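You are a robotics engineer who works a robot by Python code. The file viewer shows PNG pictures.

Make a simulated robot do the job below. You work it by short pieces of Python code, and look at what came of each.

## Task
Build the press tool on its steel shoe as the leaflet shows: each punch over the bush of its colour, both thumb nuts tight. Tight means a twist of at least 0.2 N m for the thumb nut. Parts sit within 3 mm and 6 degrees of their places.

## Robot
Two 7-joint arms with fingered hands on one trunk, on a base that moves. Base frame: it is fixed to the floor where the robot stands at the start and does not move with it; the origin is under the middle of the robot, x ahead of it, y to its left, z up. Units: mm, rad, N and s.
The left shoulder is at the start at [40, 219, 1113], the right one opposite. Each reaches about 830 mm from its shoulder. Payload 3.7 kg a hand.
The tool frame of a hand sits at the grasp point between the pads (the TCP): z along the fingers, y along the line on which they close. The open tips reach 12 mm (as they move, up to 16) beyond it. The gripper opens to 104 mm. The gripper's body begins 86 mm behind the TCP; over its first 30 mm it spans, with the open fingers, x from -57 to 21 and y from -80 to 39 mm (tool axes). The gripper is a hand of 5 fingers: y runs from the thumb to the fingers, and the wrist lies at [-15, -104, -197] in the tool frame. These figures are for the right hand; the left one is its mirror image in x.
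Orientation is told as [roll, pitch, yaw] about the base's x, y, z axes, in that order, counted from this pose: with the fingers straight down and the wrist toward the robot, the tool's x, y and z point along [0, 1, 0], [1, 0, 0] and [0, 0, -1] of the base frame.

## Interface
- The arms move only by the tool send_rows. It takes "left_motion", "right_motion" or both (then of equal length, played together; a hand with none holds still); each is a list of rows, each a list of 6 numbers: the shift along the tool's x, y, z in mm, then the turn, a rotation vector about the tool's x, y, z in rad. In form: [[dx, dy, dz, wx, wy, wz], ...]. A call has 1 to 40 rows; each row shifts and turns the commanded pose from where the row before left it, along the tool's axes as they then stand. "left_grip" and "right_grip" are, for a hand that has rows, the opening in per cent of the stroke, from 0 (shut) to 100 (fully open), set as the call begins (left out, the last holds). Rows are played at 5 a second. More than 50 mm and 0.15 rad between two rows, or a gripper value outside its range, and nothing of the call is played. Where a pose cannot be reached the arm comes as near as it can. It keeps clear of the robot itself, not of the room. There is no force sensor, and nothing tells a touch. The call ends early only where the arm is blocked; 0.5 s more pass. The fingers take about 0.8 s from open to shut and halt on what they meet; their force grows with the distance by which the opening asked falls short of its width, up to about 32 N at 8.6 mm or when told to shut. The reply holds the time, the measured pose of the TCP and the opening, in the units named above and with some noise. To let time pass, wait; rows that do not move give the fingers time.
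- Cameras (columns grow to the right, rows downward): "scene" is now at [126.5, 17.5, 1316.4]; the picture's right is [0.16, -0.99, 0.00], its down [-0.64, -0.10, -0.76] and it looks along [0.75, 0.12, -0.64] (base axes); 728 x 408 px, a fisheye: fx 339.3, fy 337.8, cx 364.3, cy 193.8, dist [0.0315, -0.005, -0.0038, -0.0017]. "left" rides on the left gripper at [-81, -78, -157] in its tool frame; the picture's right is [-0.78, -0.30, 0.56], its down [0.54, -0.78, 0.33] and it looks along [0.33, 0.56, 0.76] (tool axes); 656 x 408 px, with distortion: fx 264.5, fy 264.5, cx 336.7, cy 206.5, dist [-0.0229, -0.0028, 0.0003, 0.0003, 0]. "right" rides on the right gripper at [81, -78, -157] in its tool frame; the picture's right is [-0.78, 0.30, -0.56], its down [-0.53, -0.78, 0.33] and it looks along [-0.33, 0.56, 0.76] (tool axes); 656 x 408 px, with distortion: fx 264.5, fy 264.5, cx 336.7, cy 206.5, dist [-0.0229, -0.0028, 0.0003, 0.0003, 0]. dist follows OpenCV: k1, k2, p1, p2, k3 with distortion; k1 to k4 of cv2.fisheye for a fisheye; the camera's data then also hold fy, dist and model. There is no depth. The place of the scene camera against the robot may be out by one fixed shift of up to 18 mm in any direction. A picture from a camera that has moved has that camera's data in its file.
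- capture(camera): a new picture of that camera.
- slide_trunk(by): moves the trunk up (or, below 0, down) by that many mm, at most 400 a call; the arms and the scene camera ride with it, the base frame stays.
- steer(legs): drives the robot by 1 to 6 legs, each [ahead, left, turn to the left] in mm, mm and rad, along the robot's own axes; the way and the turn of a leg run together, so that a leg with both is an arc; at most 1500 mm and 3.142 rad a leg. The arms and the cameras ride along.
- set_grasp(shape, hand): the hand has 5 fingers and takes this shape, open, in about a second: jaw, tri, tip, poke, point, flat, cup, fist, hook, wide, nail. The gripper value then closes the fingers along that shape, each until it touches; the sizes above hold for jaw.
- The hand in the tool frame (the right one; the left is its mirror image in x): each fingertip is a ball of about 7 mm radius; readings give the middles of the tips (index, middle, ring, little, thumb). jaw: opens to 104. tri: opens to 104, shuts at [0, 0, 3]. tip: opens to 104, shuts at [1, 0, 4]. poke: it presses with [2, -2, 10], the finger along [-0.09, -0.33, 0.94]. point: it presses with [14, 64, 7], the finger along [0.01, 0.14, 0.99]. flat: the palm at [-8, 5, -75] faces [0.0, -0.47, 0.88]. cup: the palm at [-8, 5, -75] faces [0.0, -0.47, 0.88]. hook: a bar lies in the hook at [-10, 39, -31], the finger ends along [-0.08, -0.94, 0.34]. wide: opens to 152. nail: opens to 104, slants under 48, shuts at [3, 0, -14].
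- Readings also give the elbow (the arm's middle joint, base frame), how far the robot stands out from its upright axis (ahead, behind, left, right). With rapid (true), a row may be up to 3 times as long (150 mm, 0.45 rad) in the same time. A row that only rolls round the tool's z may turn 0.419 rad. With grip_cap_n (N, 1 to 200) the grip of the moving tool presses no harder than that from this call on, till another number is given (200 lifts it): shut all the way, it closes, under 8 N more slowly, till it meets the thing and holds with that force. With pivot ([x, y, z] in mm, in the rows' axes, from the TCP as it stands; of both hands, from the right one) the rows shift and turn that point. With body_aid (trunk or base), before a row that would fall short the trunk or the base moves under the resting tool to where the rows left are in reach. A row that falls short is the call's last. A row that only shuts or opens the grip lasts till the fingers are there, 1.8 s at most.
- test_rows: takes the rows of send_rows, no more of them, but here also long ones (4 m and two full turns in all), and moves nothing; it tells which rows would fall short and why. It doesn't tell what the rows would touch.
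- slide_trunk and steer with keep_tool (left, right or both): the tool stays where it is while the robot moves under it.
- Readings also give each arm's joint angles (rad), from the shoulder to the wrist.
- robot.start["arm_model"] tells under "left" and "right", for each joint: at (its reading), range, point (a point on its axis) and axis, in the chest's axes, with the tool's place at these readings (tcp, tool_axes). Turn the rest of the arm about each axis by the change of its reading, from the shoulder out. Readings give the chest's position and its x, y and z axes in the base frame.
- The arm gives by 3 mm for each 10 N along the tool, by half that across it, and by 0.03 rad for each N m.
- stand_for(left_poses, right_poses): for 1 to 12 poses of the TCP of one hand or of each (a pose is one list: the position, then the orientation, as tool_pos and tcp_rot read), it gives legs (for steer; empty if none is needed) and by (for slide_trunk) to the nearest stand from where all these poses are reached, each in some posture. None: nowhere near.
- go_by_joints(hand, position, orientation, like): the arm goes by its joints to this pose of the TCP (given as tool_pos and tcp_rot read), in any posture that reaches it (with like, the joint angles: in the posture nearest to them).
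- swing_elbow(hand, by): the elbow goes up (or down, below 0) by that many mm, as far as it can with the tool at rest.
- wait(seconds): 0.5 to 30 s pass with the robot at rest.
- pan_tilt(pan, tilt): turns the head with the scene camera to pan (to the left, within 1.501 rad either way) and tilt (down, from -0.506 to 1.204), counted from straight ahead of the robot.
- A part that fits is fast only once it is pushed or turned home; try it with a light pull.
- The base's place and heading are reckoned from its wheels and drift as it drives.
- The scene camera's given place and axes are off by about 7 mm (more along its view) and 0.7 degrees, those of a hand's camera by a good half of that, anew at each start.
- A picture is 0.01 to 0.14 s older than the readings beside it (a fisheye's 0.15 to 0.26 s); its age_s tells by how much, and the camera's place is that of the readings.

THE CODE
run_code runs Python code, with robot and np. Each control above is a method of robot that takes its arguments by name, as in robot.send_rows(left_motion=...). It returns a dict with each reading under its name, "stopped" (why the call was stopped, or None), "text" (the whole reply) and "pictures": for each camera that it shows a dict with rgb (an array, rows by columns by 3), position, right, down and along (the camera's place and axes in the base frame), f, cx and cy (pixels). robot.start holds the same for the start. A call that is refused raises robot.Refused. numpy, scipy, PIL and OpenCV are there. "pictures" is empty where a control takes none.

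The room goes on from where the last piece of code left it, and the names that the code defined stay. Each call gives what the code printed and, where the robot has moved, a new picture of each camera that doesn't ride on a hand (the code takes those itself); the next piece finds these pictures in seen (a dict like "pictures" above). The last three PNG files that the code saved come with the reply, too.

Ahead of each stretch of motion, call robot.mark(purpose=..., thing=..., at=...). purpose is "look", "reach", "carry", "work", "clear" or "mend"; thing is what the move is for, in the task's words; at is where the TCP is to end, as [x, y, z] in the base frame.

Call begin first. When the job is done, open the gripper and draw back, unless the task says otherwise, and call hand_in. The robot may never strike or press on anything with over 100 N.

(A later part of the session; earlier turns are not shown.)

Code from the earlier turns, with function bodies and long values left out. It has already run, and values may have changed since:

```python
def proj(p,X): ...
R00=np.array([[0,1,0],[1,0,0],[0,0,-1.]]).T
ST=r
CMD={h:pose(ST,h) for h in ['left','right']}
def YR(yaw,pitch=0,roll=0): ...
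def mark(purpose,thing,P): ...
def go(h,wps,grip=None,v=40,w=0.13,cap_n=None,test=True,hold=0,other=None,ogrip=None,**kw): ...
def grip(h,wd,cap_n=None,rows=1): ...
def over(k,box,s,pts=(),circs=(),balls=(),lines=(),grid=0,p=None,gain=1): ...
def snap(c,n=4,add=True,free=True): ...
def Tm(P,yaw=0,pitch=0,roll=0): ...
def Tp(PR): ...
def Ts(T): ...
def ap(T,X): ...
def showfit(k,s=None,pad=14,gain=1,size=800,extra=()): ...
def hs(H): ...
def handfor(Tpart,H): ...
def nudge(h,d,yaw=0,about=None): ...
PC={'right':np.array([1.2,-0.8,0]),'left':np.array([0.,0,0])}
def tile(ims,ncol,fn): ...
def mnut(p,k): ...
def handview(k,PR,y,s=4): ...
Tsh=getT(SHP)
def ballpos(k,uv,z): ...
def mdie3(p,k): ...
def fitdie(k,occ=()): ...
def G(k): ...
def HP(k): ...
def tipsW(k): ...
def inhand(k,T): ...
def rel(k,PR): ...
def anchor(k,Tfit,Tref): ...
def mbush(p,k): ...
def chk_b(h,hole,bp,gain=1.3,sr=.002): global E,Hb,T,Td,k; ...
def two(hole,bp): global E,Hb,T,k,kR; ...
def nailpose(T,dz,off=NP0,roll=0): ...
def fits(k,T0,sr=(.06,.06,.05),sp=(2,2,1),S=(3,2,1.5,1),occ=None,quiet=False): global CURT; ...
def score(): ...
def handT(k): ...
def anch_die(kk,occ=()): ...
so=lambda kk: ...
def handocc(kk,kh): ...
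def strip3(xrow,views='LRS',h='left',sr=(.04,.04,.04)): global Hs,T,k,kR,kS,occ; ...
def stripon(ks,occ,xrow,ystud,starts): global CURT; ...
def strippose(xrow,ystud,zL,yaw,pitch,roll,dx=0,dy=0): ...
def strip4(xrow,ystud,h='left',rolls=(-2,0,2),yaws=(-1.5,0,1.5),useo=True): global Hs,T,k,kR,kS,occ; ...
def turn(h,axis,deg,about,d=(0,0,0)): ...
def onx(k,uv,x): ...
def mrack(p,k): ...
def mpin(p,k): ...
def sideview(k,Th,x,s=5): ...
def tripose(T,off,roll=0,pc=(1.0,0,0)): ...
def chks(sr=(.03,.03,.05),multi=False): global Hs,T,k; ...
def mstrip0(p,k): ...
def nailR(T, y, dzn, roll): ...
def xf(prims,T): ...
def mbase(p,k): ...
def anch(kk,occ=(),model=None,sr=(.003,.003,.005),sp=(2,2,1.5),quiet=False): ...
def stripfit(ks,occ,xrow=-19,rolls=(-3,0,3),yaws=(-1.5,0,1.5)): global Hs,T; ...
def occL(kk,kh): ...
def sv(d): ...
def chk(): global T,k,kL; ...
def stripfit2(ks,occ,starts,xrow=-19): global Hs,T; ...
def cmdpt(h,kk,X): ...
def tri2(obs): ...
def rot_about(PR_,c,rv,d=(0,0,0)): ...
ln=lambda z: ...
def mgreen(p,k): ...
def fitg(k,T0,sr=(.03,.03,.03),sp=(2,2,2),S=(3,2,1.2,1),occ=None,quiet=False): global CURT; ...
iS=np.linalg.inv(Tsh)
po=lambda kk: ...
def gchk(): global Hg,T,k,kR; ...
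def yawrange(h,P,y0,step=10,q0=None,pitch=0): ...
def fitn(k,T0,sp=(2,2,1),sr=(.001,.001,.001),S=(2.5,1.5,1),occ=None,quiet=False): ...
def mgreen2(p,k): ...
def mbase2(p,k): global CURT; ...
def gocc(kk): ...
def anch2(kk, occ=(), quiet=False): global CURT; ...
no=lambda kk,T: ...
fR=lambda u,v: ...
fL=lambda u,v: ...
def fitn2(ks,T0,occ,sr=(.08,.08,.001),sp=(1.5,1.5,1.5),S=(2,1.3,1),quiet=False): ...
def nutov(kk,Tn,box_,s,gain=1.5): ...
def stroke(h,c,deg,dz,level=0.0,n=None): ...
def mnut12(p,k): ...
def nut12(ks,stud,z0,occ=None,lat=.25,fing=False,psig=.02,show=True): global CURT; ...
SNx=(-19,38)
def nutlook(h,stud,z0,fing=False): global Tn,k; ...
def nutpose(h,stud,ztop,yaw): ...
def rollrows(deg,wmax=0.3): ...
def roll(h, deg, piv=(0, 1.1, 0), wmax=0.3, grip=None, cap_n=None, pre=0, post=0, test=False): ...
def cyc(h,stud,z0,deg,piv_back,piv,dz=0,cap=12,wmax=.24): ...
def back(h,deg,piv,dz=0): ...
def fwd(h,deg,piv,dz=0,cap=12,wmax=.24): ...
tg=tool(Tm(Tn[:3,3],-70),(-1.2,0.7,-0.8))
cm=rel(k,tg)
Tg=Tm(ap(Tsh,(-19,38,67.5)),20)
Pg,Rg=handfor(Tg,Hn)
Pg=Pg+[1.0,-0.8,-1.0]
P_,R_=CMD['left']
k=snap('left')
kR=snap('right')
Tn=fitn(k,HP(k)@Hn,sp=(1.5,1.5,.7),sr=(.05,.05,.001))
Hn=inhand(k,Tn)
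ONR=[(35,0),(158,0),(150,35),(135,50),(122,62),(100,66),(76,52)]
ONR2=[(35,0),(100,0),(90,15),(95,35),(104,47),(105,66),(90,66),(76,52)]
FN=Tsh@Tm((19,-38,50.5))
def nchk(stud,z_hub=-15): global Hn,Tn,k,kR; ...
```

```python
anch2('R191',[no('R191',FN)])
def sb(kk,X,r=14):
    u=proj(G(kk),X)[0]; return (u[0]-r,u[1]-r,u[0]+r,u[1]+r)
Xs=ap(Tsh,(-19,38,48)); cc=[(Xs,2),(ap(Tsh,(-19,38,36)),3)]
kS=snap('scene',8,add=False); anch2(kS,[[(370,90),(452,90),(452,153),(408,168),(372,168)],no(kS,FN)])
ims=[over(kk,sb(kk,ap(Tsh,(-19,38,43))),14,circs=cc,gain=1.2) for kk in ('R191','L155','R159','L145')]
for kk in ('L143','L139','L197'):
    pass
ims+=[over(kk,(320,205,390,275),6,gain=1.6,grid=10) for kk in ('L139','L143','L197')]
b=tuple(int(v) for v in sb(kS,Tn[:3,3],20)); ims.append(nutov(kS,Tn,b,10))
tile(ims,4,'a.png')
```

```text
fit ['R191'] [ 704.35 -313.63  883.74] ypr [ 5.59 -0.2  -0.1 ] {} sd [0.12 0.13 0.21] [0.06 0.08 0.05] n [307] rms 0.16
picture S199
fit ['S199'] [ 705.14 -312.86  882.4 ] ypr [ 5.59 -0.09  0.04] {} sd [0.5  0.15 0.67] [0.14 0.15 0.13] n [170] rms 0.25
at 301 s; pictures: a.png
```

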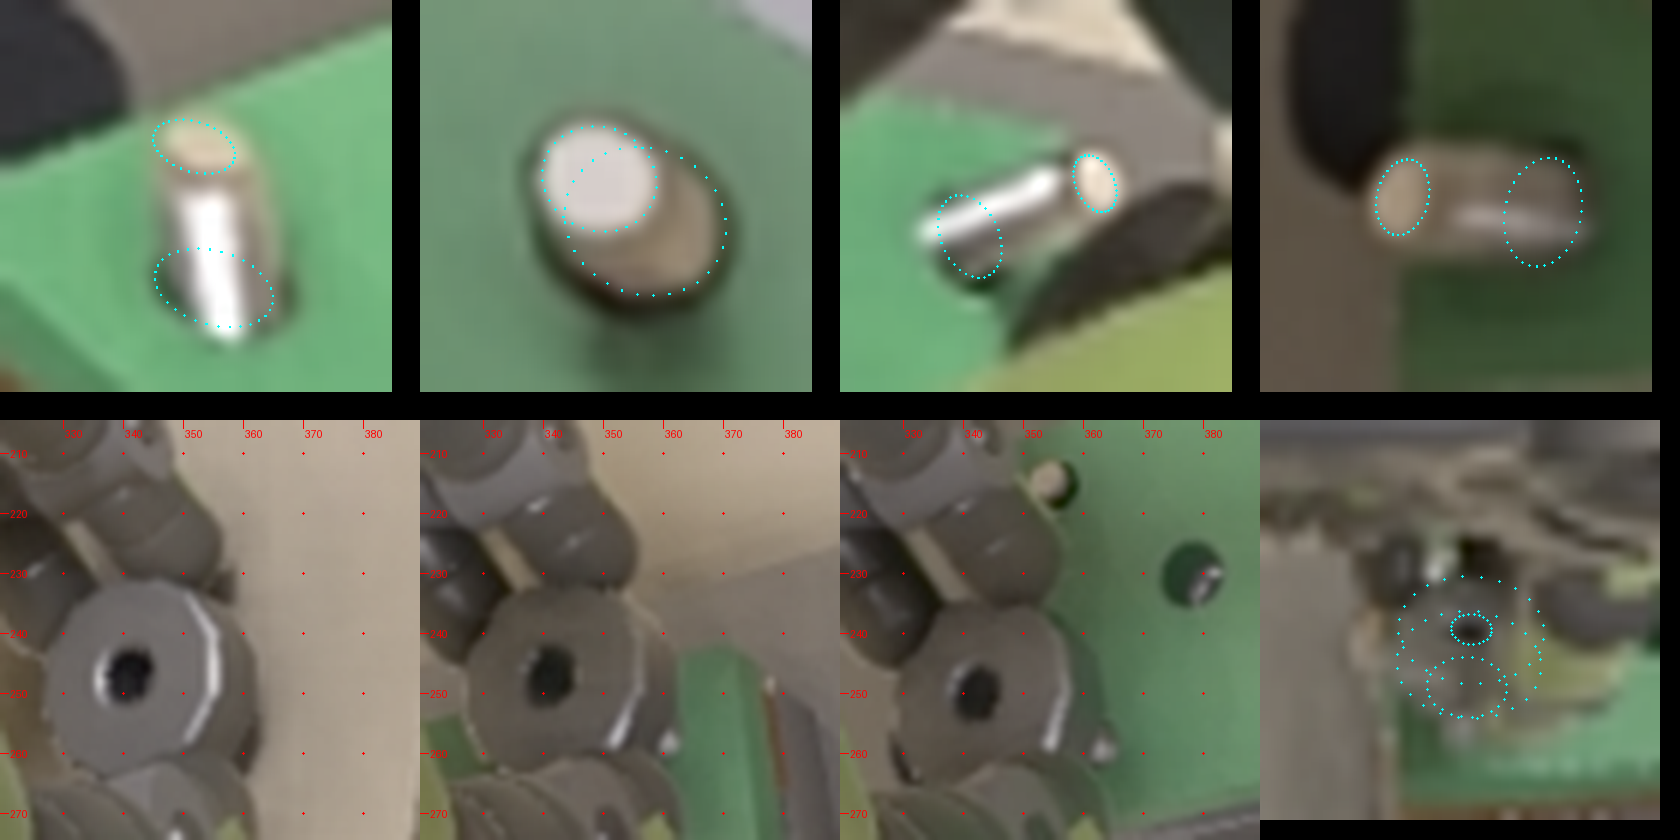

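```python
Pb=cmdpt('left',k,ap(Tn,(0,0,-15)))
Rh=CMD['left'][1]@R00.T
w1=rot_about(CMD['left'],Pb,np.radians(-2.5)*Rh[:,1]+np.radians(-1)*Rh[:,0],sv((-0.2,0.2,-4)))
w2=(w1[0]+[0,0,-6.5],w1[1])
go('left',[w1,w2],v=1.8,w=.03,test=False,hold=1)
print(ST['left_fingertips'])
nchk(SNx)
```

```text
left at [ 681.98 -281.04  941.4 ] ypr [20.06 -2.41 -0.92] err [ 0.75 -1.95  2.2 ] [0.05 0.12 0.04] w 18.1 t 302.6 
   q [1.234, 0.089, -1.522, 1.714, 0.572, -1.848, 1.843] elbow [ 558.  -12. 1124.] tips [[-9.0, 13.7, 4.3], [8.6, 16.5, 3.6], [-1.3, -16.5, 3.3]]
[[-9.0, 13.7, 4.3], [8.6, 16.5, 3.6], [25.1, -4.3, -66.6], [36.8, -5.2, -71.4], [-1.3, -16.5, 3.3]]
L200 cmd [ 681.23 -279.09  939.2 ] cam-cmd [ 0.88 -2.18  3.15] [ 0.15 -0.    0.15] read-cmd [ 0.75 -2.25  2.6 ] [0.05 0.12 0.04]
R201 cmd [ 660. -520. 1010.] cam-cmd [-1.53 -0.43  1.48] [-0.03  0.33 -0.3 ] read-cmd [-0.86 -0.55  0.2 ] [ 0.02  0.36 -0.22]
fit ['L200', 'R201'] [ 682.48 -278.25  937.68] ypr [20.06  1.88  3.5 ] {'r': 12.47, 'ri': 3.49, 'h': 9.04} sd [0.26 0.42 0.58] [0.83 1.47 0.06] n [50, 39] rms 0.25
[-18.65  37.71  54.23] ypr [14.34  1.88  3.5 ] top [ 0.35 -0.29 54.23] bottom [-0.35  0.48 39.26] in hand [ 0.34  2.07 -3.64] ypr [0.15 4.3  4.23]
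at 303 s; pictures: scene, a.png
```

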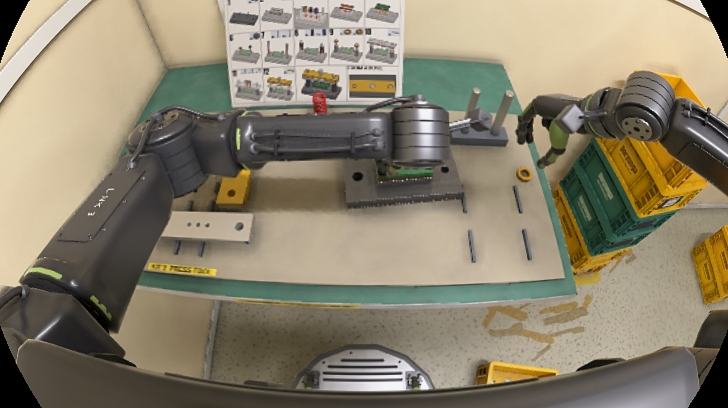

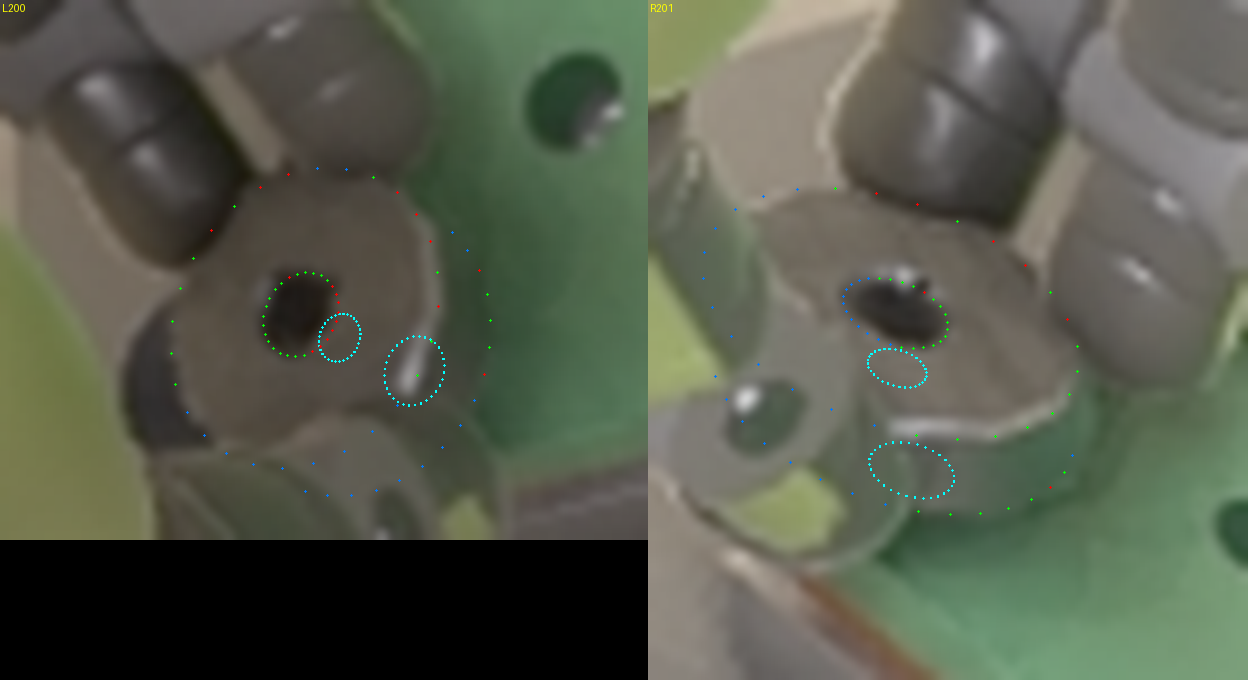

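```python
mark('work','thumb nut',ap(Tsh,(-19,38,52)))
c=cmdpt('left',k,ap(Tsh,(-19,38,52)))
wps=stroke('left',c,-20,-1.8,level=1.0,n=2)
go('left',wps,w=.14,test=True)
pvL=(0,0.3,0)
roll('left',160,piv=pvL,test=True)
```

```text
left at [ 681.42 -281.35  942.1 ] ypr [ 0.17 -0.17 -0.11] err [ 0.76 -2.1   4.73] [-0.11 -0.17  0.15] w 18.4 t 303.6 
   q [1.276, 0.204, -1.543, 1.801, 0.632, -1.606, 1.567] elbow [ 559.   29. 1136.] tips [[-9.0, 13.7, 4.3], [8.6, 16.5, 3.6], [-1.3, -16.5, 3.3]]
every row is in reach
left fingertips at the last pose, as now bent (base frame): [[719.0, -7.0, 935.0], [730.0, -22.0, 935.0], [755.0, -21.0, 1005.0], [764.0, -29.0, 1010.0], [748.0, 7.0, 936.0]]
at 304 s; pictures: scene
```

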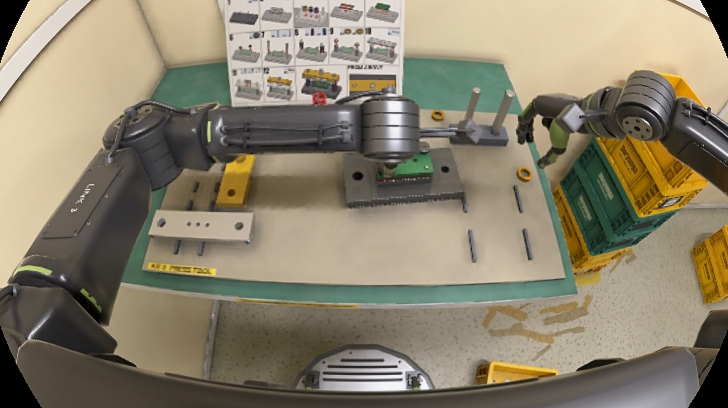

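```python
def nutlook(h,stud,z0,fing=False):
    global k,Tn,SIH
    k=snap(h); Tn=Tsh@Tm((*stud,z0)); anch2(k,[no(k,Tn),no(k,FN)],quiet=True)
    Tn=nut12(k,stud,z0,fing=fing); Tn0=Tsh@Tm((*stud,(iS@Tn)[2,3]))
    SIH=(Tp(((0,0,0),R00))@inhand(k,Tn0))[:3,3]-PC[h]
    print('   stud in true hand frame (ahead,left,up)',np.round(SIH,2),' hand yaw in shoe %.2f'%np.degrees(np.arctan2(*(iS@handT(k))[[1,0],0])))
    return showfit(k,size=420,gain=1.6,pad=14)
a1=nutlook('left',SNx,54.2)
pvL=(float(np.clip(SIH[1],-1.5,1.5)),0.0,0)
roll('left',160,piv=pvL,wmax=.22)
print(ST['left_fingertips'])
a2=nutlook('left',SNx,54)
tile([a1,a2],3,'a.png')
```

```text
L202 cmd [ 680.66 -279.25  937.37] cam-cmd [-0.28 -2.66  3.46] [-0.05 -0.14  0.15] read-cmd [ 0.76 -2.4   5.13] [-0.11 -0.17  0.15]
L202 score [42, 41, 41, 38, 38] top [ 0.2  -0.35 54.38] yaw mod 30: 25.1 [np.float64(25.0), np.float64(29.1), np.float64(18.9), np.float64(11.2), np.float64(3.4)] 
   stud in true hand frame (ahead,left,up) [ 0.26  3.3  -3.92]  hand yaw in shoe -5.38
left at [ 680.06 -277.78  940.6 ] ypr [-159.97   -0.23    0.11] err [-0.09 -1.44  3.23] [-0.19  0.18  0.01] w 19.0 t 306.7 
   q [1.363, -0.059, -1.47, 0.763, 1.948, -1.745, -1.941] elbow [ 567.  -56. 1164.] tips [[-9.2, 12.7, 3.2], [8.8, 14.4, 3.2], [-1.9, -18.1, 2.8]]
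[[-9.2, 12.7, 3.2], [8.8, 14.4, 3.2], [25.1, -4.3, -66.6], [36.8, -5.2, -71.4], [-1.9, -18.1, 2.8]]
L203 cmd [ 680.15 -276.34  937.37] cam-cmd [-0.23 -1.63  3.54] [-0.24  0.23  0.11] read-cmd [-0.09 -1.74  3.63] [-0.19  0.18  0.01]
L203 score [33, 31, 29, 29, 28] top [ 0.43 -0.27 55.04] yaw mod 30: 18.7 [np.float64(18.6), np.float64(21.6), np.float64(24.4), np.float64(13.3), np.float64(7.2)] 
   stud in true hand frame (ahead,left,up) [-1.45  2.17 -2.45]  hand yaw in shoe -165.53
at 307 s; pictures: scene, a.png
```

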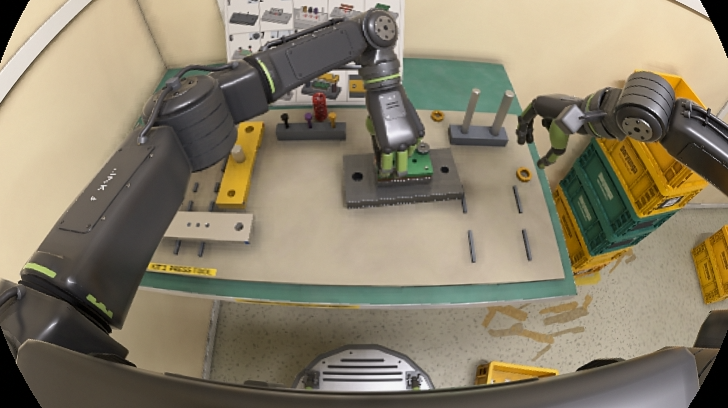

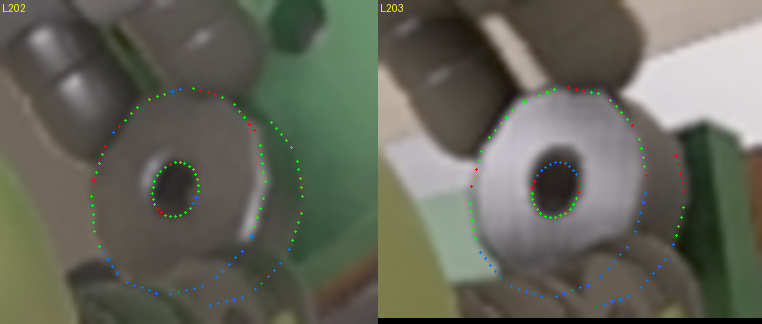

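```python
kR=snap('right')
NN=Tsh@Tm((-19,38,54))
anch2(k,[no(k,NN),no(k,FN)]); a0=showfit(k,size=700,gain=1.3)
tile([a0,over(kR,(60,10,160,100),8,gain=1.5),over(k,(310,205,400,285),8,gain=1.5,circs=[(ap(Tsh,(-19,38,54)),12.6),(ap(Tsh,(-19,38,54)),3.3)])],3,'a.png')
```

```text
R204 cmd [ 660. -520. 1010.] cam-cmd [-1.32 -0.38  1.47] [-0.04  0.34 -0.32] read-cmd [-0.64 -0.53  0.1 ] [ 0.02  0.36 -0.33]
fit ['L203'] [ 704.77 -313.93  883.69] ypr [ 5.7   0.04 -0.16] {} sd [0.06 0.08 0.22] [0.1  0.12 0.05] n [131] rms 0.26
at 307 s; pictures: a.png
```

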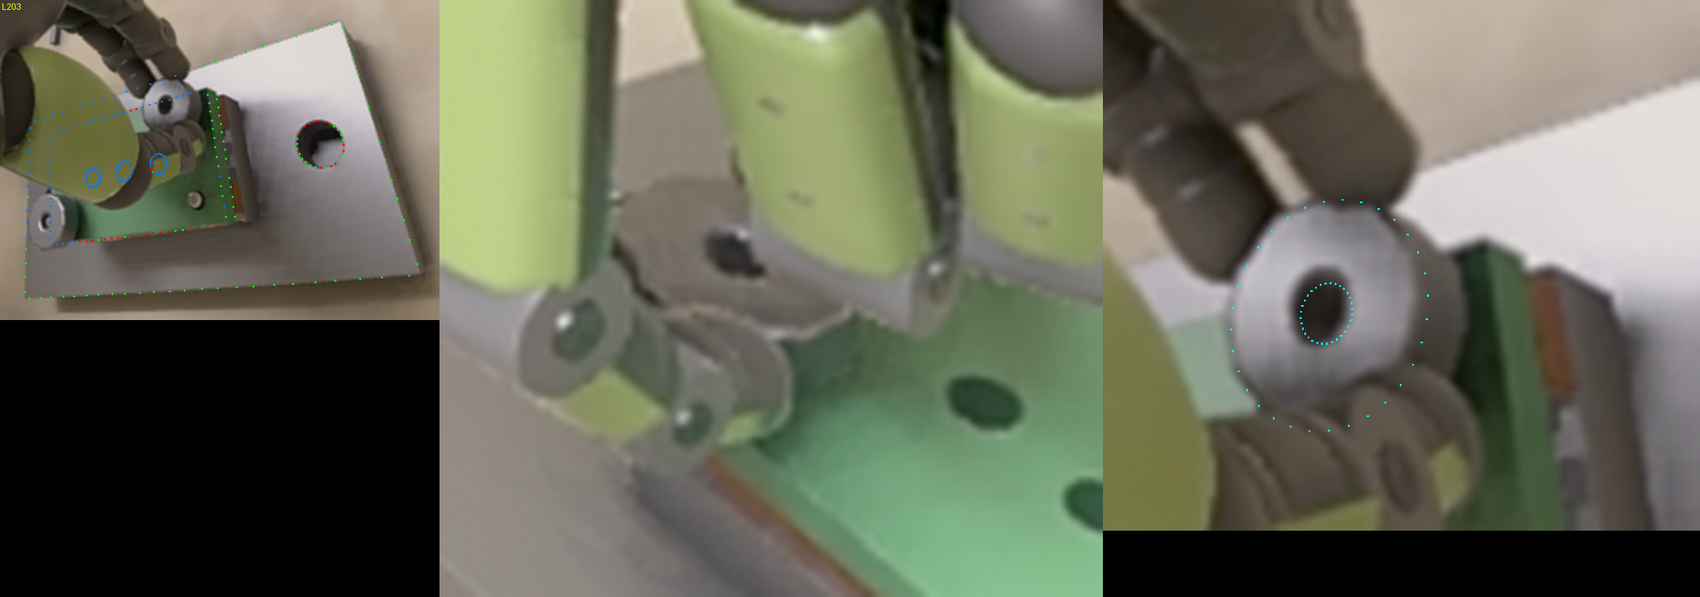

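```python
roll('left',-180,piv=(0.6,0,0),wmax=.36,grip=37,pre=1)
a1=nutlook('left',SNx,54.2)
kR=snap('right'); anch2(kR,[ONR,no(kR,NN),no(kR,FN)],quiet=True)
T2=fitn2([k,kR],Tsh@Tm((-19,38,54.2)),{kR:[[(35,0),(100,0),(85,15),(88,45),(92,66),(76,52)]]},sr=(.1,.1,.001)); print(Ts(iS@T2))
tile([a1]+[showfit(kk,size=600,gain=1.5,pad=14) for kk in (k,kR)],3,'a.png')
```

```text
left at [ 679.39 -278.37  939.2 ] ypr [19.94 -0.11 -0.06] err [-1.17 -0.9   1.83] [-0.01 -0.13 -0.08] w 37.0 t 310.3 
   q [1.264, 0.098, -1.536, 1.703, 0.646, -1.824, 1.847] elbow [ 563.   -3. 1130.] tips [[-9.6, 25.1, 4.9], [9.7, 26.4, 3.4], [-0.7, -26.2, 3.5]]
L205 cmd [ 680.56 -277.47  937.37] cam-cmd [ 0.07 -2.13  2.22] [ 0.02 -0.19 -0.05] read-cmd [-1.17 -1.2   2.23] [-0.01 -0.13 -0.08]
L205 score [55, 55, 54, 51, 50] top [ 0.41 -0.29 53.74] yaw mod 30: 19.9 [np.float64(19.6), np.float64(17.3), np.float64(21.2), np.float64(24.0), np.float64(5.7)] 
   stud in true hand frame (ahead,left,up) [ 1.07  0.36 -2.15]  hand yaw in shoe 14.24
R206 cmd [ 660. -520. 1010.] cam-cmd [-1.52 -0.17  1.6 ] [-0.05  0.33 -0.3 ] read-cmd [-0.84 -0.23  0.3 ] [ 0.02  0.36 -0.22]
fit ['L205', 'R206'] [ 682.88 -278.19  936.89] ypr [5.75 1.38 1.79] {'r': 12.47, 'ri': 3.49, 'h': 9.04} sd [0.17 0.28 0.4 ] [0.7  0.85 0.06] n [71, 64] rms 0.25
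[-18.24  37.73  53.44] ypr [0.02 1.38 1.79]
at 310 s; pictures: scene, a.png
```

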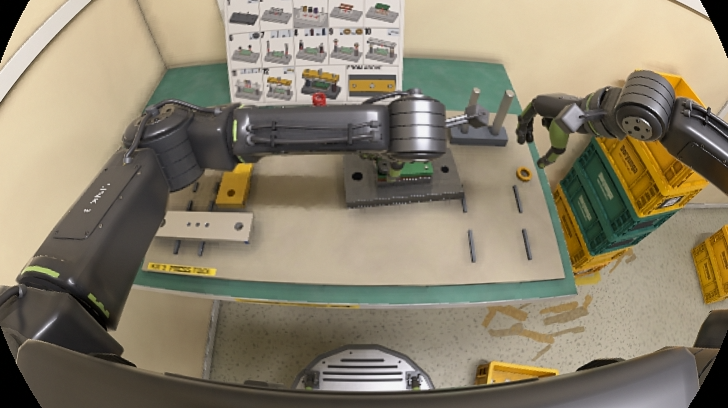

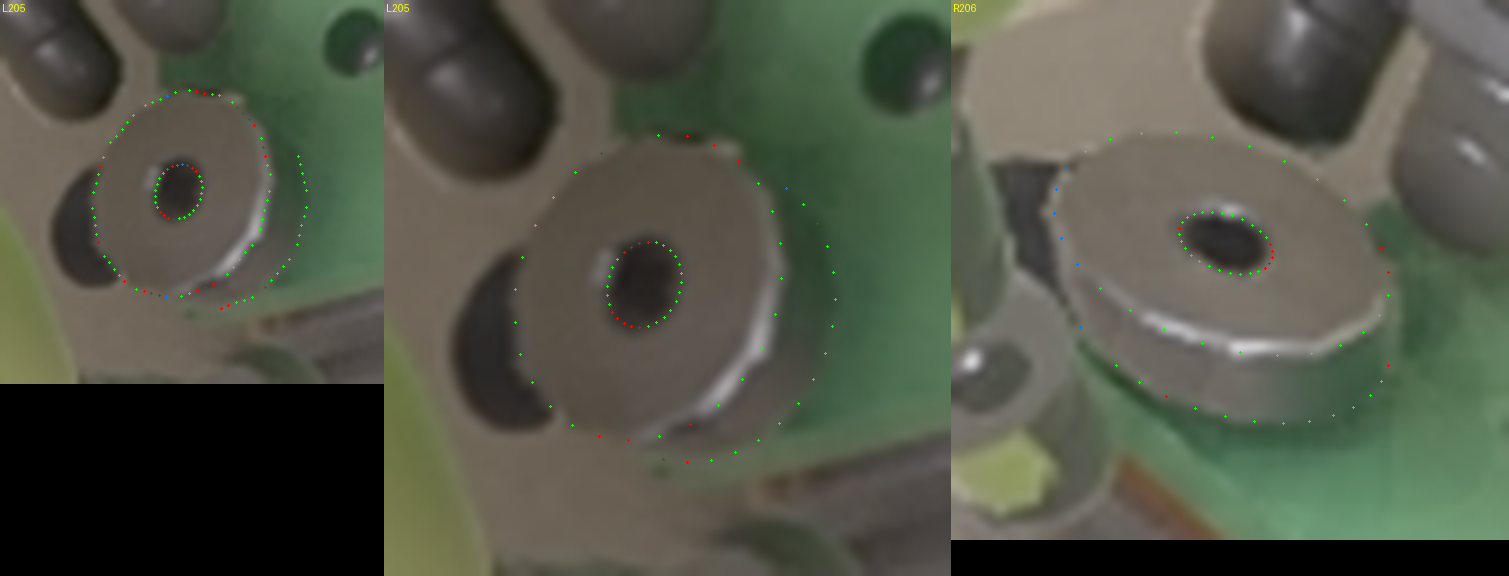

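```python
pvL=(0.3,0.3,0)
go('left',[nudge('left',(0,0,-2.5))],test=False)
grip('left',0,cap_n=12,rows=1); print(ST['left_fingertips'])
fwd('left',180,pvL,-1.3); print(ST['left_fingertips'])
a1=nutlook('left',SNx,53.4)
back('left',180,pvL); a2=nutlook('left',SNx,53.4)
tile([a1,a2],3,'a.png')
```

```text
left at [ 677.64 -278.42  936.5 ] ypr [19.77 -0.11 -0.06] err [-2.92 -0.95  1.63] [-0.01 -0.13 -0.25] w 37.0 t 311.4 
   q [1.258, 0.099, -1.541, 1.703, 0.642, -1.822, 1.848] elbow [ 561.   -3. 1129.] tips [[-9.6, 25.1, 4.9], [9.7, 26.4, 3.4], [-0.7, -26.2, 3.5]]
left at [ 679.78 -278.75  936.3 ] ypr [19.77 -0.11  0.06] err [-0.78 -1.28  1.43] [ 0.09 -0.09 -0.25] w 18.4 t 312.9 
   q [1.258, 0.098, -1.541, 1.703, 0.641, -1.822, 1.848] elbow [ 561.   -3. 1129.] tips [[-9.4, 17.0, 4.2], [8.6, 15.1, 3.5], [-0.6, -17.5, 2.2]]
[[-9.4, 17.0, 4.2], [8.6, 15.1, 3.5], [25.1, -7.0, -59.8], [35.6, -8.0, -65.9], [-0.6, -17.5, 2.2]]
left at [ 682.49 -278.98  934.8 ] ypr [-159.97   -0.17    0.69] err [ 1.57 -2.28  1.23] [-0.7  -0.07  0.01] w 17.5 t 317.0 
   q [1.365, -0.056, -1.496, 0.761, 1.967, -1.724, -1.958] elbow [ 567.  -52. 1166.] tips [[-9.3, 15.2, 3.3], [9.2, 13.9, 4.3], [-0.8, -16.9, 3.3]]
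[[-9.3, 15.2, 3.3], [9.2, 13.9, 4.3], [25.4, -5.6, -65.9], [36.2, -4.9, -71.1], [-0.8, -16.9, 3.3]]
L207 cmd [ 680.92 -276.7   933.57] cam-cmd [ 1.49 -4.11  2.67] [-0.71 -0.06  0.19] read-cmd [ 1.57 -2.58  1.63] [-0.7  -0.07  0.01]
L207 score [38, 37, 34, 34, 34] top [ 0.2  -0.05 54.04] yaw mod 30: 6.2 [np.float64(6.2), np.float64(12.0), np.float64(17.7), np.float64(29.1), np.float64(24.7)] 
   stud in true hand frame (ahead,left,up) [-0.17  0.5   1.37]  hand yaw in shoe -165.57
left at [ 679.74 -277.76  935.3 ] ypr [20.06  0.29  0.  ] err [-0.82 -0.29  1.73] [-0.1   0.27  0.03] w 37.1 t 320.6 
   q [1.281, 0.099, -1.567, 1.698, 0.672, -1.799, 1.869] elbow [ 561.   -3. 1138.] tips [[-9.3, 25.9, 4.0], [8.7, 26.4, 3.2], [-0.5, -25.7, 2.8]]
L208 cmd [ 680.56 -277.47  933.57] cam-cmd [-0.35 -2.29  1.94] [-0.15  0.28 -0.04] read-cmd [-0.82 -0.59  2.13] [-0.1   0.27  0.03]
L208 score [51, 51, 51, 50, 46] top [ 0.65 -0.44 53.34] yaw mod 30: 22.2 [np.float64(21.7), np.float64(23.2), np.float64(15.0), np.float64(24.7), np.float64(0.2)] 
   stud in true hand frame (ahead,left,up) [1.09 0.26 1.65]  hand yaw in shoe 14.29
at 321 s; pictures: scene, a.png
```

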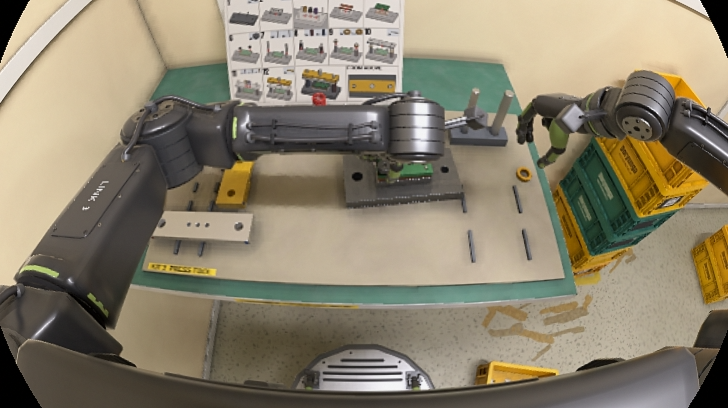

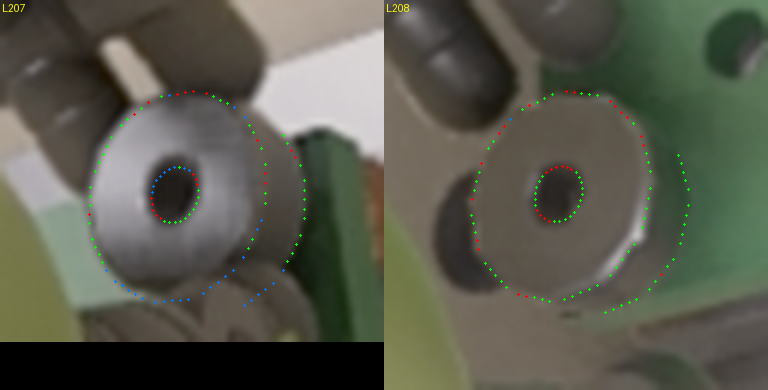

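```python
def zfix(kk,stud,z0,off=(0,0)):
    T1=nut12(kk,(stud[0]+off[0],stud[1]+off[1]),z0,lat=.02); return (iS@T1)[2,3]
for kk in ('L205','L208'): zfix(kk,SNx,53.5,(.5,-.35))
ims=[]
for dz in (0,-0.5):
    fwd('left',180,pvL,dz); back('left',180,pvL)
    ims.append(nutlook('left',SNx,53)); zfix(k,SNx,53,(.5,-.35))
tile(ims,3,'a.png')
```

```text
L205 score [56, 54, 54, 51, 51] top [ 0.01 -0.01 53.73] yaw mod 30: 18.8 [np.float64(17.6), np.float64(20.2), np.float64(21.8), np.float64(24.9), np.float64(5.2)] 
L208 score [49, 49, 49, 45, 44] top [ 0.03 -0.02 53.31] yaw mod 30: 23.5 [np.float64(23.5), np.float64(24.9), np.float64(21.9), np.float64(1.3), np.float64(16.0)] 
left at [ 679.92 -279.99  935.8 ] ypr [-159.97   -0.17    0.46] err [-1.   -3.29  2.23] [-0.49  0.    0.01] w 17.3 t 325.2 
   q [1.374, -0.054, -1.513, 0.764, 1.986, -1.721, -1.955] elbow [ 569.  -54. 1164.] tips [[-8.9, 14.9, 4.3], [8.3, 14.4, 2.9], [0.1, -18.6, 3.2]]
left at [ 679.54 -279.08  935.3 ] ypr [20.4  -0.17  0.06] err [-1.02 -1.61  1.73] [ 0.11 -0.14  0.38] w 38.5 t 328.9 
   q [1.3, 0.094, -1.595, 1.695, 0.686, -1.791, 1.897] elbow [ 565.   -5. 1145.] tips [[-9.7, 26.4, 3.4], [9.0, 24.2, 3.4], [0.0, -25.9, 3.4]]
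L209 cmd [ 680.56 -277.47  933.57] cam-cmd [-0.72 -2.1   1.25] [ 0.23 -0.25  0.45] read-cmd [-1.02 -1.91  2.13] [ 0.11 -0.14  0.38]
L209 score [62, 61, 57, 54, 52] top [ 0.75 -0.63 52.99] yaw mod 30: 15.4 [np.float64(14.7), np.float64(17.4), np.float64(21.0), np.float64(26.5), np.float64(6.3)] 
   stud in true hand frame (ahead,left,up) [0.97 0.68 1.08]  hand yaw in shoe 14.67
L209 score [48, 47, 47, 45, 45] top [ 0.06 -0.04 52.91] yaw mod 30: 17.9 [np.float64(17.9), np.float64(13.6), np.float64(22.8), np.float64(6.1), np.float64(28.6)] 
left at [ 680.63 -279.31  933.4 ] ypr [-160.14   -0.23    0.34] err [-0.29 -2.6   0.33] [-0.4   0.1  -0.16] w 18.2 t 333.5 
   q [1.381, -0.056, -1.532, 0.763, 2.005, -1.714, -1.962] elbow [ 567.  -56. 1166.] tips [[-8.2, 15.0, 3.9], [8.7, 14.9, 2.6], [-0.7, -17.9, 2.7]]
left at [ 678.97 -277.56  934.1 ] ypr [20.06  0.   -0.11] err [-1.59 -0.08  1.03] [-0.11 -0.04  0.03] w 37.5 t 336.9 
   q [1.332, 0.099, -1.621, 1.703, 0.719, -1.766, 1.916] elbow [ 565.   -6. 1149.] tips [[-8.4, 25.1, 3.4], [9.0, 24.7, 2.6], [0.0, -27.3, 2.4]]
L210 cmd [ 680.56 -277.47  933.07] cam-cmd [-1.24 -0.82  2.28] [-0.03 -0.13  0.05] read-cmd [-1.59 -0.38  1.43] [-0.11 -0.04  0.03]
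L210 score [58, 58, 58, 57, 54] top [ 0.44 -0.37 52.35] yaw mod 30: 22.8 [np.float64(22.9), np.float64(20.0), np.float64(15.5), np.float64(26.3), np.float64(4.2)] 
   stud in true hand frame (ahead,left,up) [ 0.83 -0.31  1.19]  hand yaw in shoe 14.32
L210 score [58, 58, 58, 57, 53] top [ 0.01 -0.01 52.34] yaw mod 30: 16.8 [np.float64(16.2), np.float64(20.0), np.float64(22.0), np.float64(26.1), np.float64(5.9)]
at 337 s; pictures: scene, a.png
```

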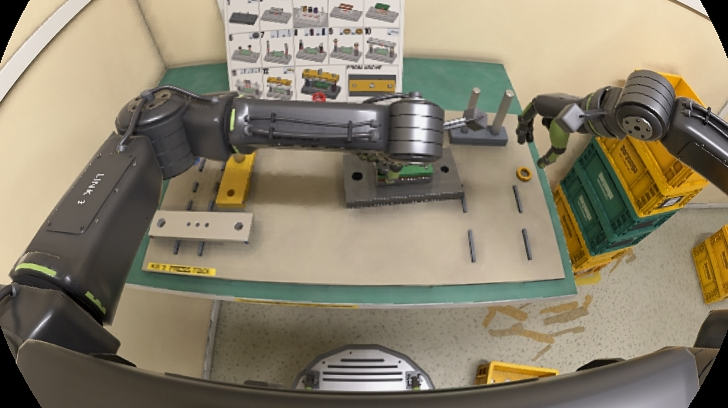

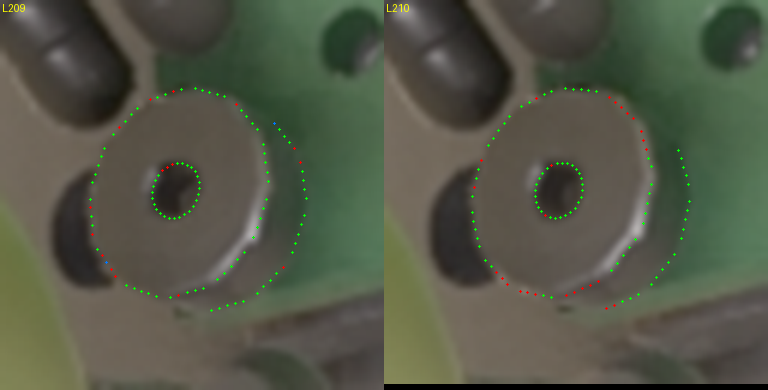

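```python
ims=[]
for dz in (-0.4,-0.4,-0.4):
    fwd('left',180,pvL,dz); back('left',180,pvL)
    ims.append(nutlook('left',SNx,51.5)); zfix(k,SNx,51.5,(.5,-.35))
tile(ims,3,'a.png')
```

```text
left at [ 681.11 -279.72  933.9 ] ypr [-159.91   -0.23    0.11] err [ 0.19 -3.01  1.23] [-0.19  0.18  0.07] w 18.1 t 341.6 
   q [1.375, -0.063, -1.538, 0.745, 2.004, -1.714, -1.969] elbow [ 566.  -53. 1167.] tips [[-9.3, 15.4, 4.2], [8.7, 13.6, 2.7], [0.3, -17.9, 3.3]]
left at [ 679.19 -277.54  935.3 ] ypr [20.    0.06 -0.23] err [-1.37 -0.07  2.63] [-0.23 -0.02 -0.02] w 38.0 t 345.2 
   q [1.374, 0.099, -1.66, 1.705, 0.761, -1.737, 1.946] elbow [ 571.   -4. 1160.] tips [[-8.9, 26.1, 3.2], [7.8, 25.8, 4.2], [-0.5, -25.6, 2.5]]
L211 cmd [ 680.56 -277.47  932.67] cam-cmd [ 0.09 -1.21  2.31] [-0.28 -0.1   0.2 ] read-cmd [-1.37 -0.37  3.03] [-0.23 -0.02 -0.02]
L211 score [57, 56, 56, 52, 48] top [ 0.6  -0.54 52.05] yaw mod 30: 21.5 [np.float64(21.2), np.float64(22.5), np.float64(25.3), np.float64(14.5), np.float64(1.4)] 
   stud in true hand frame (ahead,left,up) [ 0.27 -0.1   0.17]  hand yaw in shoe 14.38
L211 score [52, 52, 51, 50, 45] top [ 0.04 -0.03 51.95] yaw mod 30: 22.8 [np.float64(23.0), np.float64(21.0), np.float64(25.9), np.float64(16.1), np.float64(4.7)] 
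left at [ 681.3  -279.25  934.3 ] ypr [-159.97   -0.57    0.34] err [ 0.38 -2.55  2.03] [-0.52  0.42  0.01] w 18.1 t 349.9 
   q [1.405, -0.059, -1.599, 0.75, 2.072, -1.695, -1.979] elbow [ 569.  -57. 1173.] tips [[-7.9, 15.1, 3.2], [10.5, 14.5, 2.6], [-0.1, -17.0, 2.5]]
left at [ 680.02 -277.87  934.  ] ypr [20.06  0.06 -0.06] err [-0.54 -0.4   1.73] [-0.07  0.03  0.03] w 38.3 t 353.4 
   q [1.377, 0.098, -1.67, 1.7, 0.766, -1.731, 1.951] elbow [ 571.   -3. 1165.] tips [[-8.1, 24.8, 4.4], [7.7, 24.7, 3.4], [-1.2, -27.3, 3.1]]
L212 cmd [ 680.56 -277.47  932.27] cam-cmd [-1.54 -1.76  1.55] [-0.15  0.13  0.2 ] read-cmd [-0.54 -0.7   2.13] [-0.07  0.03  0.03]
L212 score [55, 55, 54, 51, 48] top [ 0.62 -0.51 51.38] yaw mod 30: 23.7 [np.float64(23.2), np.float64(26.2), np.float64(27.7), np.float64(30.0), np.float64(12.0)] 
   stud in true hand frame (ahead,left,up) [ 0.12 -0.24  0.77]  hand yaw in shoe 14.36
L212 score [53, 53, 52, 51, 46] top [ 0.04 -0.03 51.29] yaw mod 30: 26.9 [np.float64(26.6), np.float64(27.9), np.float64(25.3), np.float64(0.9), np.float64(10.6)] 
left at [ 679.81 -280.27  932.4 ] ypr [-160.43   -0.29    0.57] err [-1.11 -3.57  0.53] [-0.64  0.08 -0.45] w 16.4 t 358.4 
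   q [1.398, -0.059, -1.585, 0.752, 2.054, -1.698, -1.983] elbow [ 568.  -57. 1173.] tips [[-9.1, 15.6, 4.4], [8.2, 14.0, 3.5], [0.7, -18.0, 2.4]]
left at [ 679.22 -279.6   933.  ] ypr [20.06  0.11 -0.06] err [-1.34 -2.13  1.13] [-0.09  0.09  0.03] w 38.3 t 362.0 
   q [1.379, 0.094, -1.674, 1.698, 0.768, -1.726, 1.957] elbow [ 570.   -5. 1163.] tips [[-8.6, 26.2, 4.1], [9.4, 25.8, 4.3], [0.0, -27.0, 3.4]]
L213 cmd [ 680.56 -277.47  931.87] cam-cmd [-0.61 -2.45  1.97] [-0.21 -0.    0.03] read-cmd [-1.34 -2.43  1.53] [-0.09  0.09  0.03]
L213 score [51, 51, 49, 48, 47] top [ 0.63 -0.49 50.47] yaw mod 30: 11.8 [np.float64(11.9), np.float64(19.9), np.float64(23.4), np.float64(5.3), np.float64(28.0)] 
   stud in true hand frame (ahead,left,up) [1.14 1.38 0.14]  hand yaw in shoe 14.46
L213 score [49, 47, 47, 45, 45] top [ 0.03 -0.02 50.49] yaw mod 30: 11.3 [np.float64(11.4), np.float64(23.8), np.float64(28.0), np.float64(5.4), np.float64(18.8)]
at 362 s; pictures: scene, a.png
```

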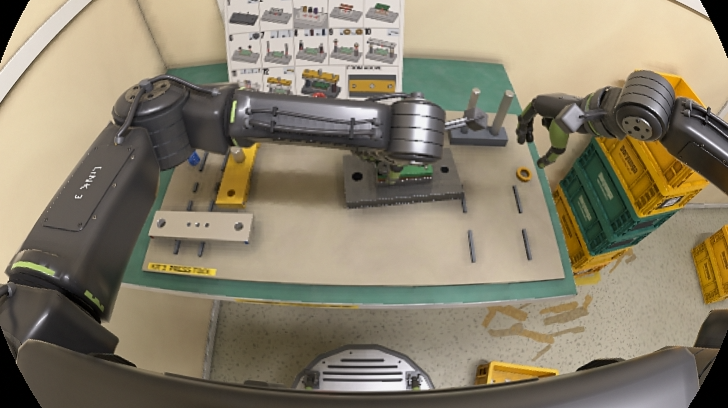

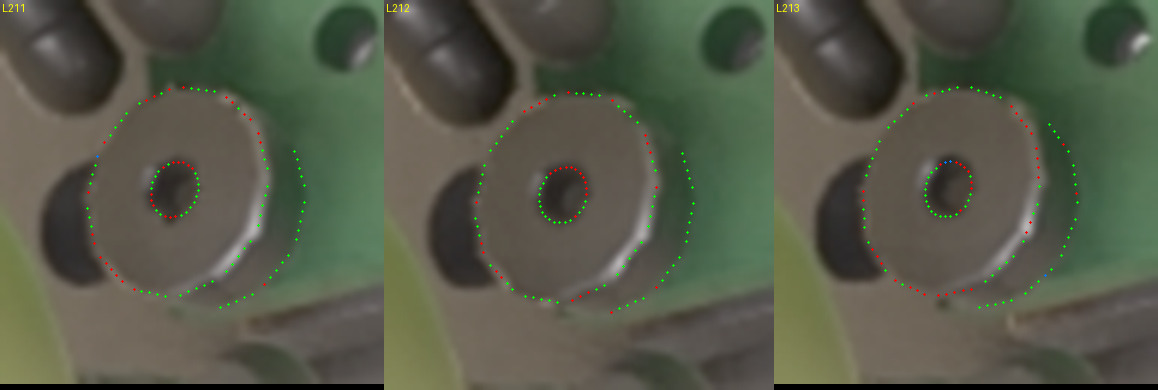

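```python
grip('left',0,cap_n=20,rows=1); print(ST['left_fingertips'])
ims=[nutlook('left',SNx,50.6)]
roll('left',45,piv=pvL,wmax=.2); print(ST['left_fingertips']); ims.append(nutlook('left',SNx,50.6))
tile(ims,3,'a.png')
```

```text
left at [ 679.52 -279.4   932.7 ] ypr [19.83  0.11 -0.  ] err [-1.04 -1.92  0.83] [-0.04  0.11 -0.2 ] w 18.0 t 363.7 
   q [1.381, 0.093, -1.676, 1.696, 0.768, -1.726, 1.953] elbow [ 570.   -5. 1163.] tips [[-9.2, 15.5, 4.4], [9.0, 15.9, 3.5], [0.1, -16.1, 3.6]]
[[-9.2, 15.5, 4.4], [9.0, 15.9, 3.5], [25.4, -6.7, -59.7], [36.3, -7.8, -66.5], [0.1, -16.1, 3.6]]
L214 cmd [ 680.56 -277.47  931.87] cam-cmd [-0.32 -2.31  1.72] [-0.06  0.01 -0.17] read-cmd [-1.04 -2.22  1.23] [-0.04  0.11 -0.2 ]
L214 score [38, 37, 36, 35, 30] top [ 0.34 -0.38 50.63] yaw mod 30: 12.5 [np.float64(12.4), np.float64(17.4), np.float64(9.8), np.float64(21.1), np.float64(28.9)] 
   stud in true hand frame (ahead,left,up) [0.75 1.18 0.78]  hand yaw in shoe 14.18
left at [ 679.04 -278.45  933.4 ] ypr [-25.21  -0.23   0.06] err [-1.3  -1.22  1.53] [-0.05 -0.23 -0.23] w 18.0 t 365.1 
   q [1.442, 0.335, -1.745, 1.859, 0.752, -1.157, 1.302] elbow [ 561.   71. 1184.] tips [[-9.7, 15.9, 4.0], [9.4, 15.6, 3.2], [0.4, -14.8, 2.2]]
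[[-9.7, 15.9, 4.0], [9.4, 15.6, 3.2], [25.0, -5.2, -65.3], [36.8, -5.6, -71.7], [0.4, -14.8, 2.2]]
L215 cmd [ 680.34 -277.23  931.87] cam-cmd [-1.   -2.07  1.62] [-0.14 -0.26 -0.21] read-cmd [-1.3  -1.52  1.93] [-0.05 -0.23 -0.23]
L215 score [42, 41, 41, 41, 39] top [ 0.06 -0.63 51.45] yaw mod 30: 13.0 [np.float64(13.6), np.float64(2.4), np.float64(7.2), np.float64(10.8), np.float64(20.4)] 
   stud in true hand frame (ahead,left,up) [1.81 1.35 0.31]  hand yaw in shoe -30.57
at 365 s; pictures: scene, a.png
```

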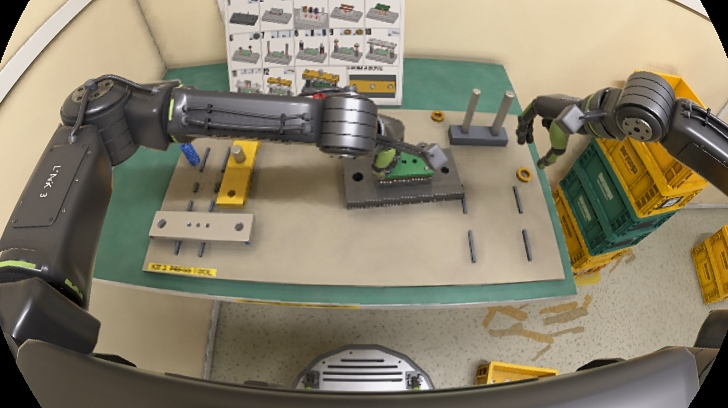

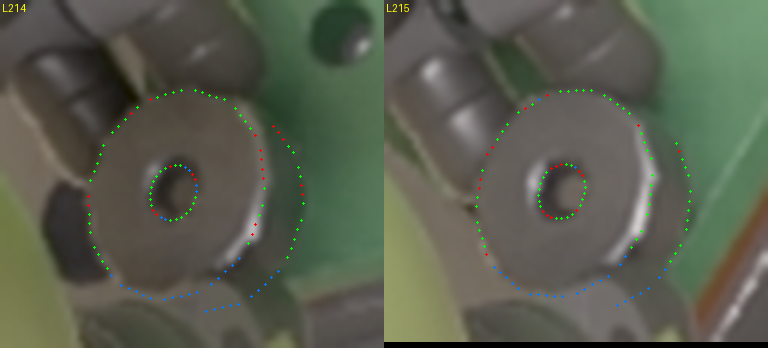

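```python
k0=k
roll('left',45,piv=pvL,wmax=.2); print(ST['left_fingertips']); a=nutlook('left',SNx,50.6)
tile([over(kk,(315,215,375,280),10,gain=1.5,grid=10) for kk in (k0,k)],3,'a.png')
```

```text
left at [ 681.34 -277.01  934.5 ] ypr [-70.41  -0.63   0.29] err [ 0.99 -0.1   2.63] [-0.5  -0.48 -0.44] w 17.0 t 366.4 
   q [1.536, 0.412, -1.836, 1.686, 1.435, -0.642, 0.099] elbow [ 553.   93. 1211.] tips [[-10.6, 14.7, 4.6], [8.9, 15.7, 4.6], [0.7, -15.6, 1.9]]
[[-10.6, 14.7, 4.6], [8.9, 15.7, 4.6], [25.0, -5.2, -65.3], [36.8, -5.6, -71.7], [0.7, -15.6, 1.9]]
L216 cmd [ 680.35 -276.91  931.87] cam-cmd [-0.78 -2.04  1.99] [-0.56 -0.33 -0.16] read-cmd [ 0.99 -0.4   3.03] [-0.5  -0.48 -0.44]
L216 score [57, 57, 56, 54, 54] top [-0.11 -0.14 51.84] yaw mod 30: 24.8 [np.float64(25.4), np.float64(20.7), np.float64(22.6), np.float64(0.1), np.float64(15.8)] 
   stud in true hand frame (ahead,left,up) [1.25 0.86 1.23]  hand yaw in shoe -75.74
at 366 s; pictures: scene, a.png
```

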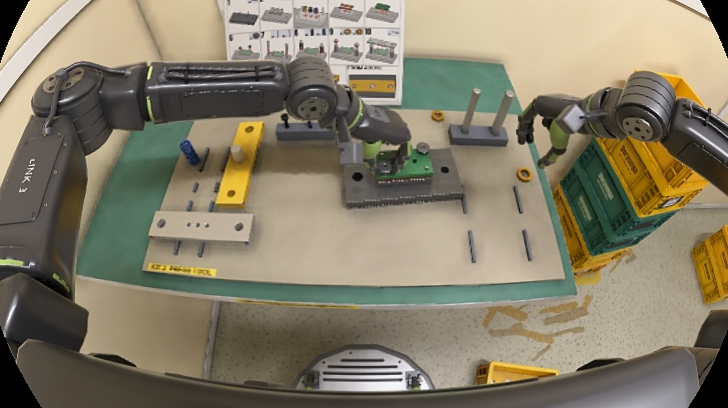

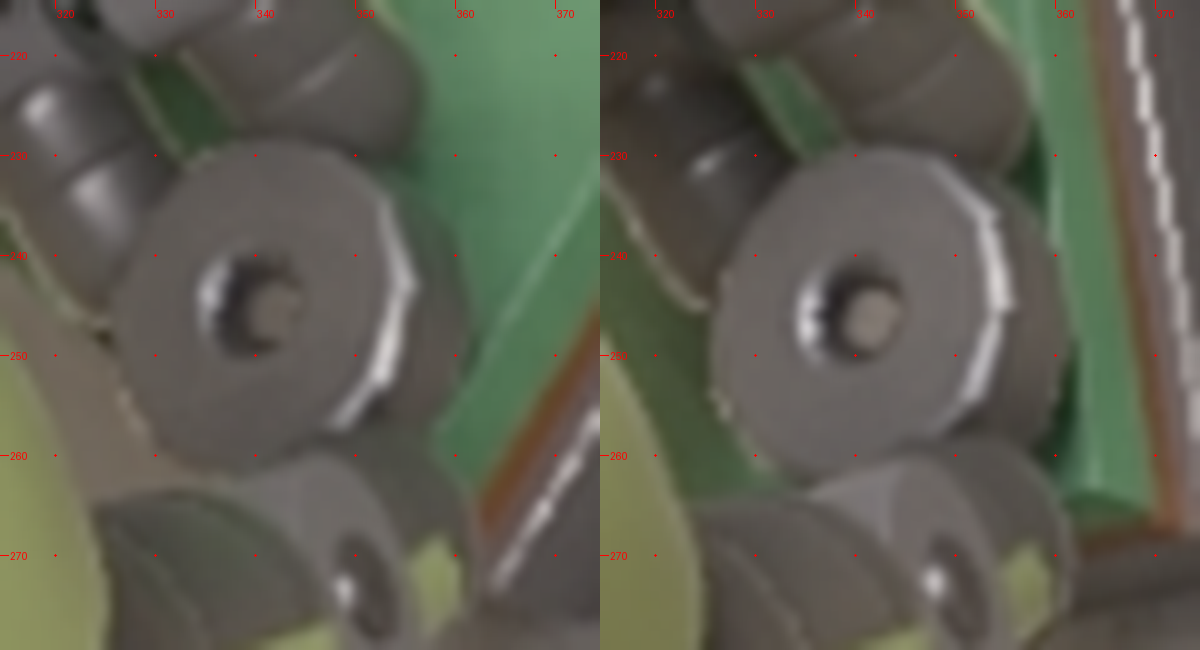

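```python
k0=k
roll('left',75,piv=pvL,wmax=.2); print(ST['left_fingertips']); a=nutlook('left',SNx,51)
tile([over(kk,(315,215,375,280),10,gain=1.5,grid=10) for kk in (k0,k)],3,'a.png')
```

```text
left at [ 682.75 -278.87  933.2 ] ypr [-145.19   -0.11    0.46] err [ 1.94 -2.2   1.33] [-0.44 -0.17 -0.21] w 17.4 t 368.3 
   q [1.386, 0.059, -1.562, 0.93, 2.068, -1.525, -1.712] elbow [ 572.  -15. 1168.] tips [[-9.7, 13.8, 4.6], [9.8, 14.2, 2.7], [-0.9, -17.1, 1.6]]
[[-9.7, 13.8, 4.6], [9.8, 14.2, 2.7], [25.0, -5.2, -65.3], [36.8, -5.6, -71.7], [-0.9, -17.1, 1.6]]
L217 cmd [ 680.81 -276.67  931.87] cam-cmd [ 0.22 -4.11  1.67] [-0.29 -0.09 -0.22] read-cmd [ 1.94 -2.5   1.73] [-0.44 -0.17 -0.21]
L217 score [45, 43, 41, 41, 40] top [ 0.28 -0.01 51.41] yaw mod 30: 1.9 [np.float64(1.7), np.float64(26.1), np.float64(8.8), np.float64(15.0), np.float64(6.2)] 
   stud in true hand frame (ahead,left,up) [0.3  0.64 0.95]  hand yaw in shoe -150.87
at 368 s; pictures: scene, a.png
```

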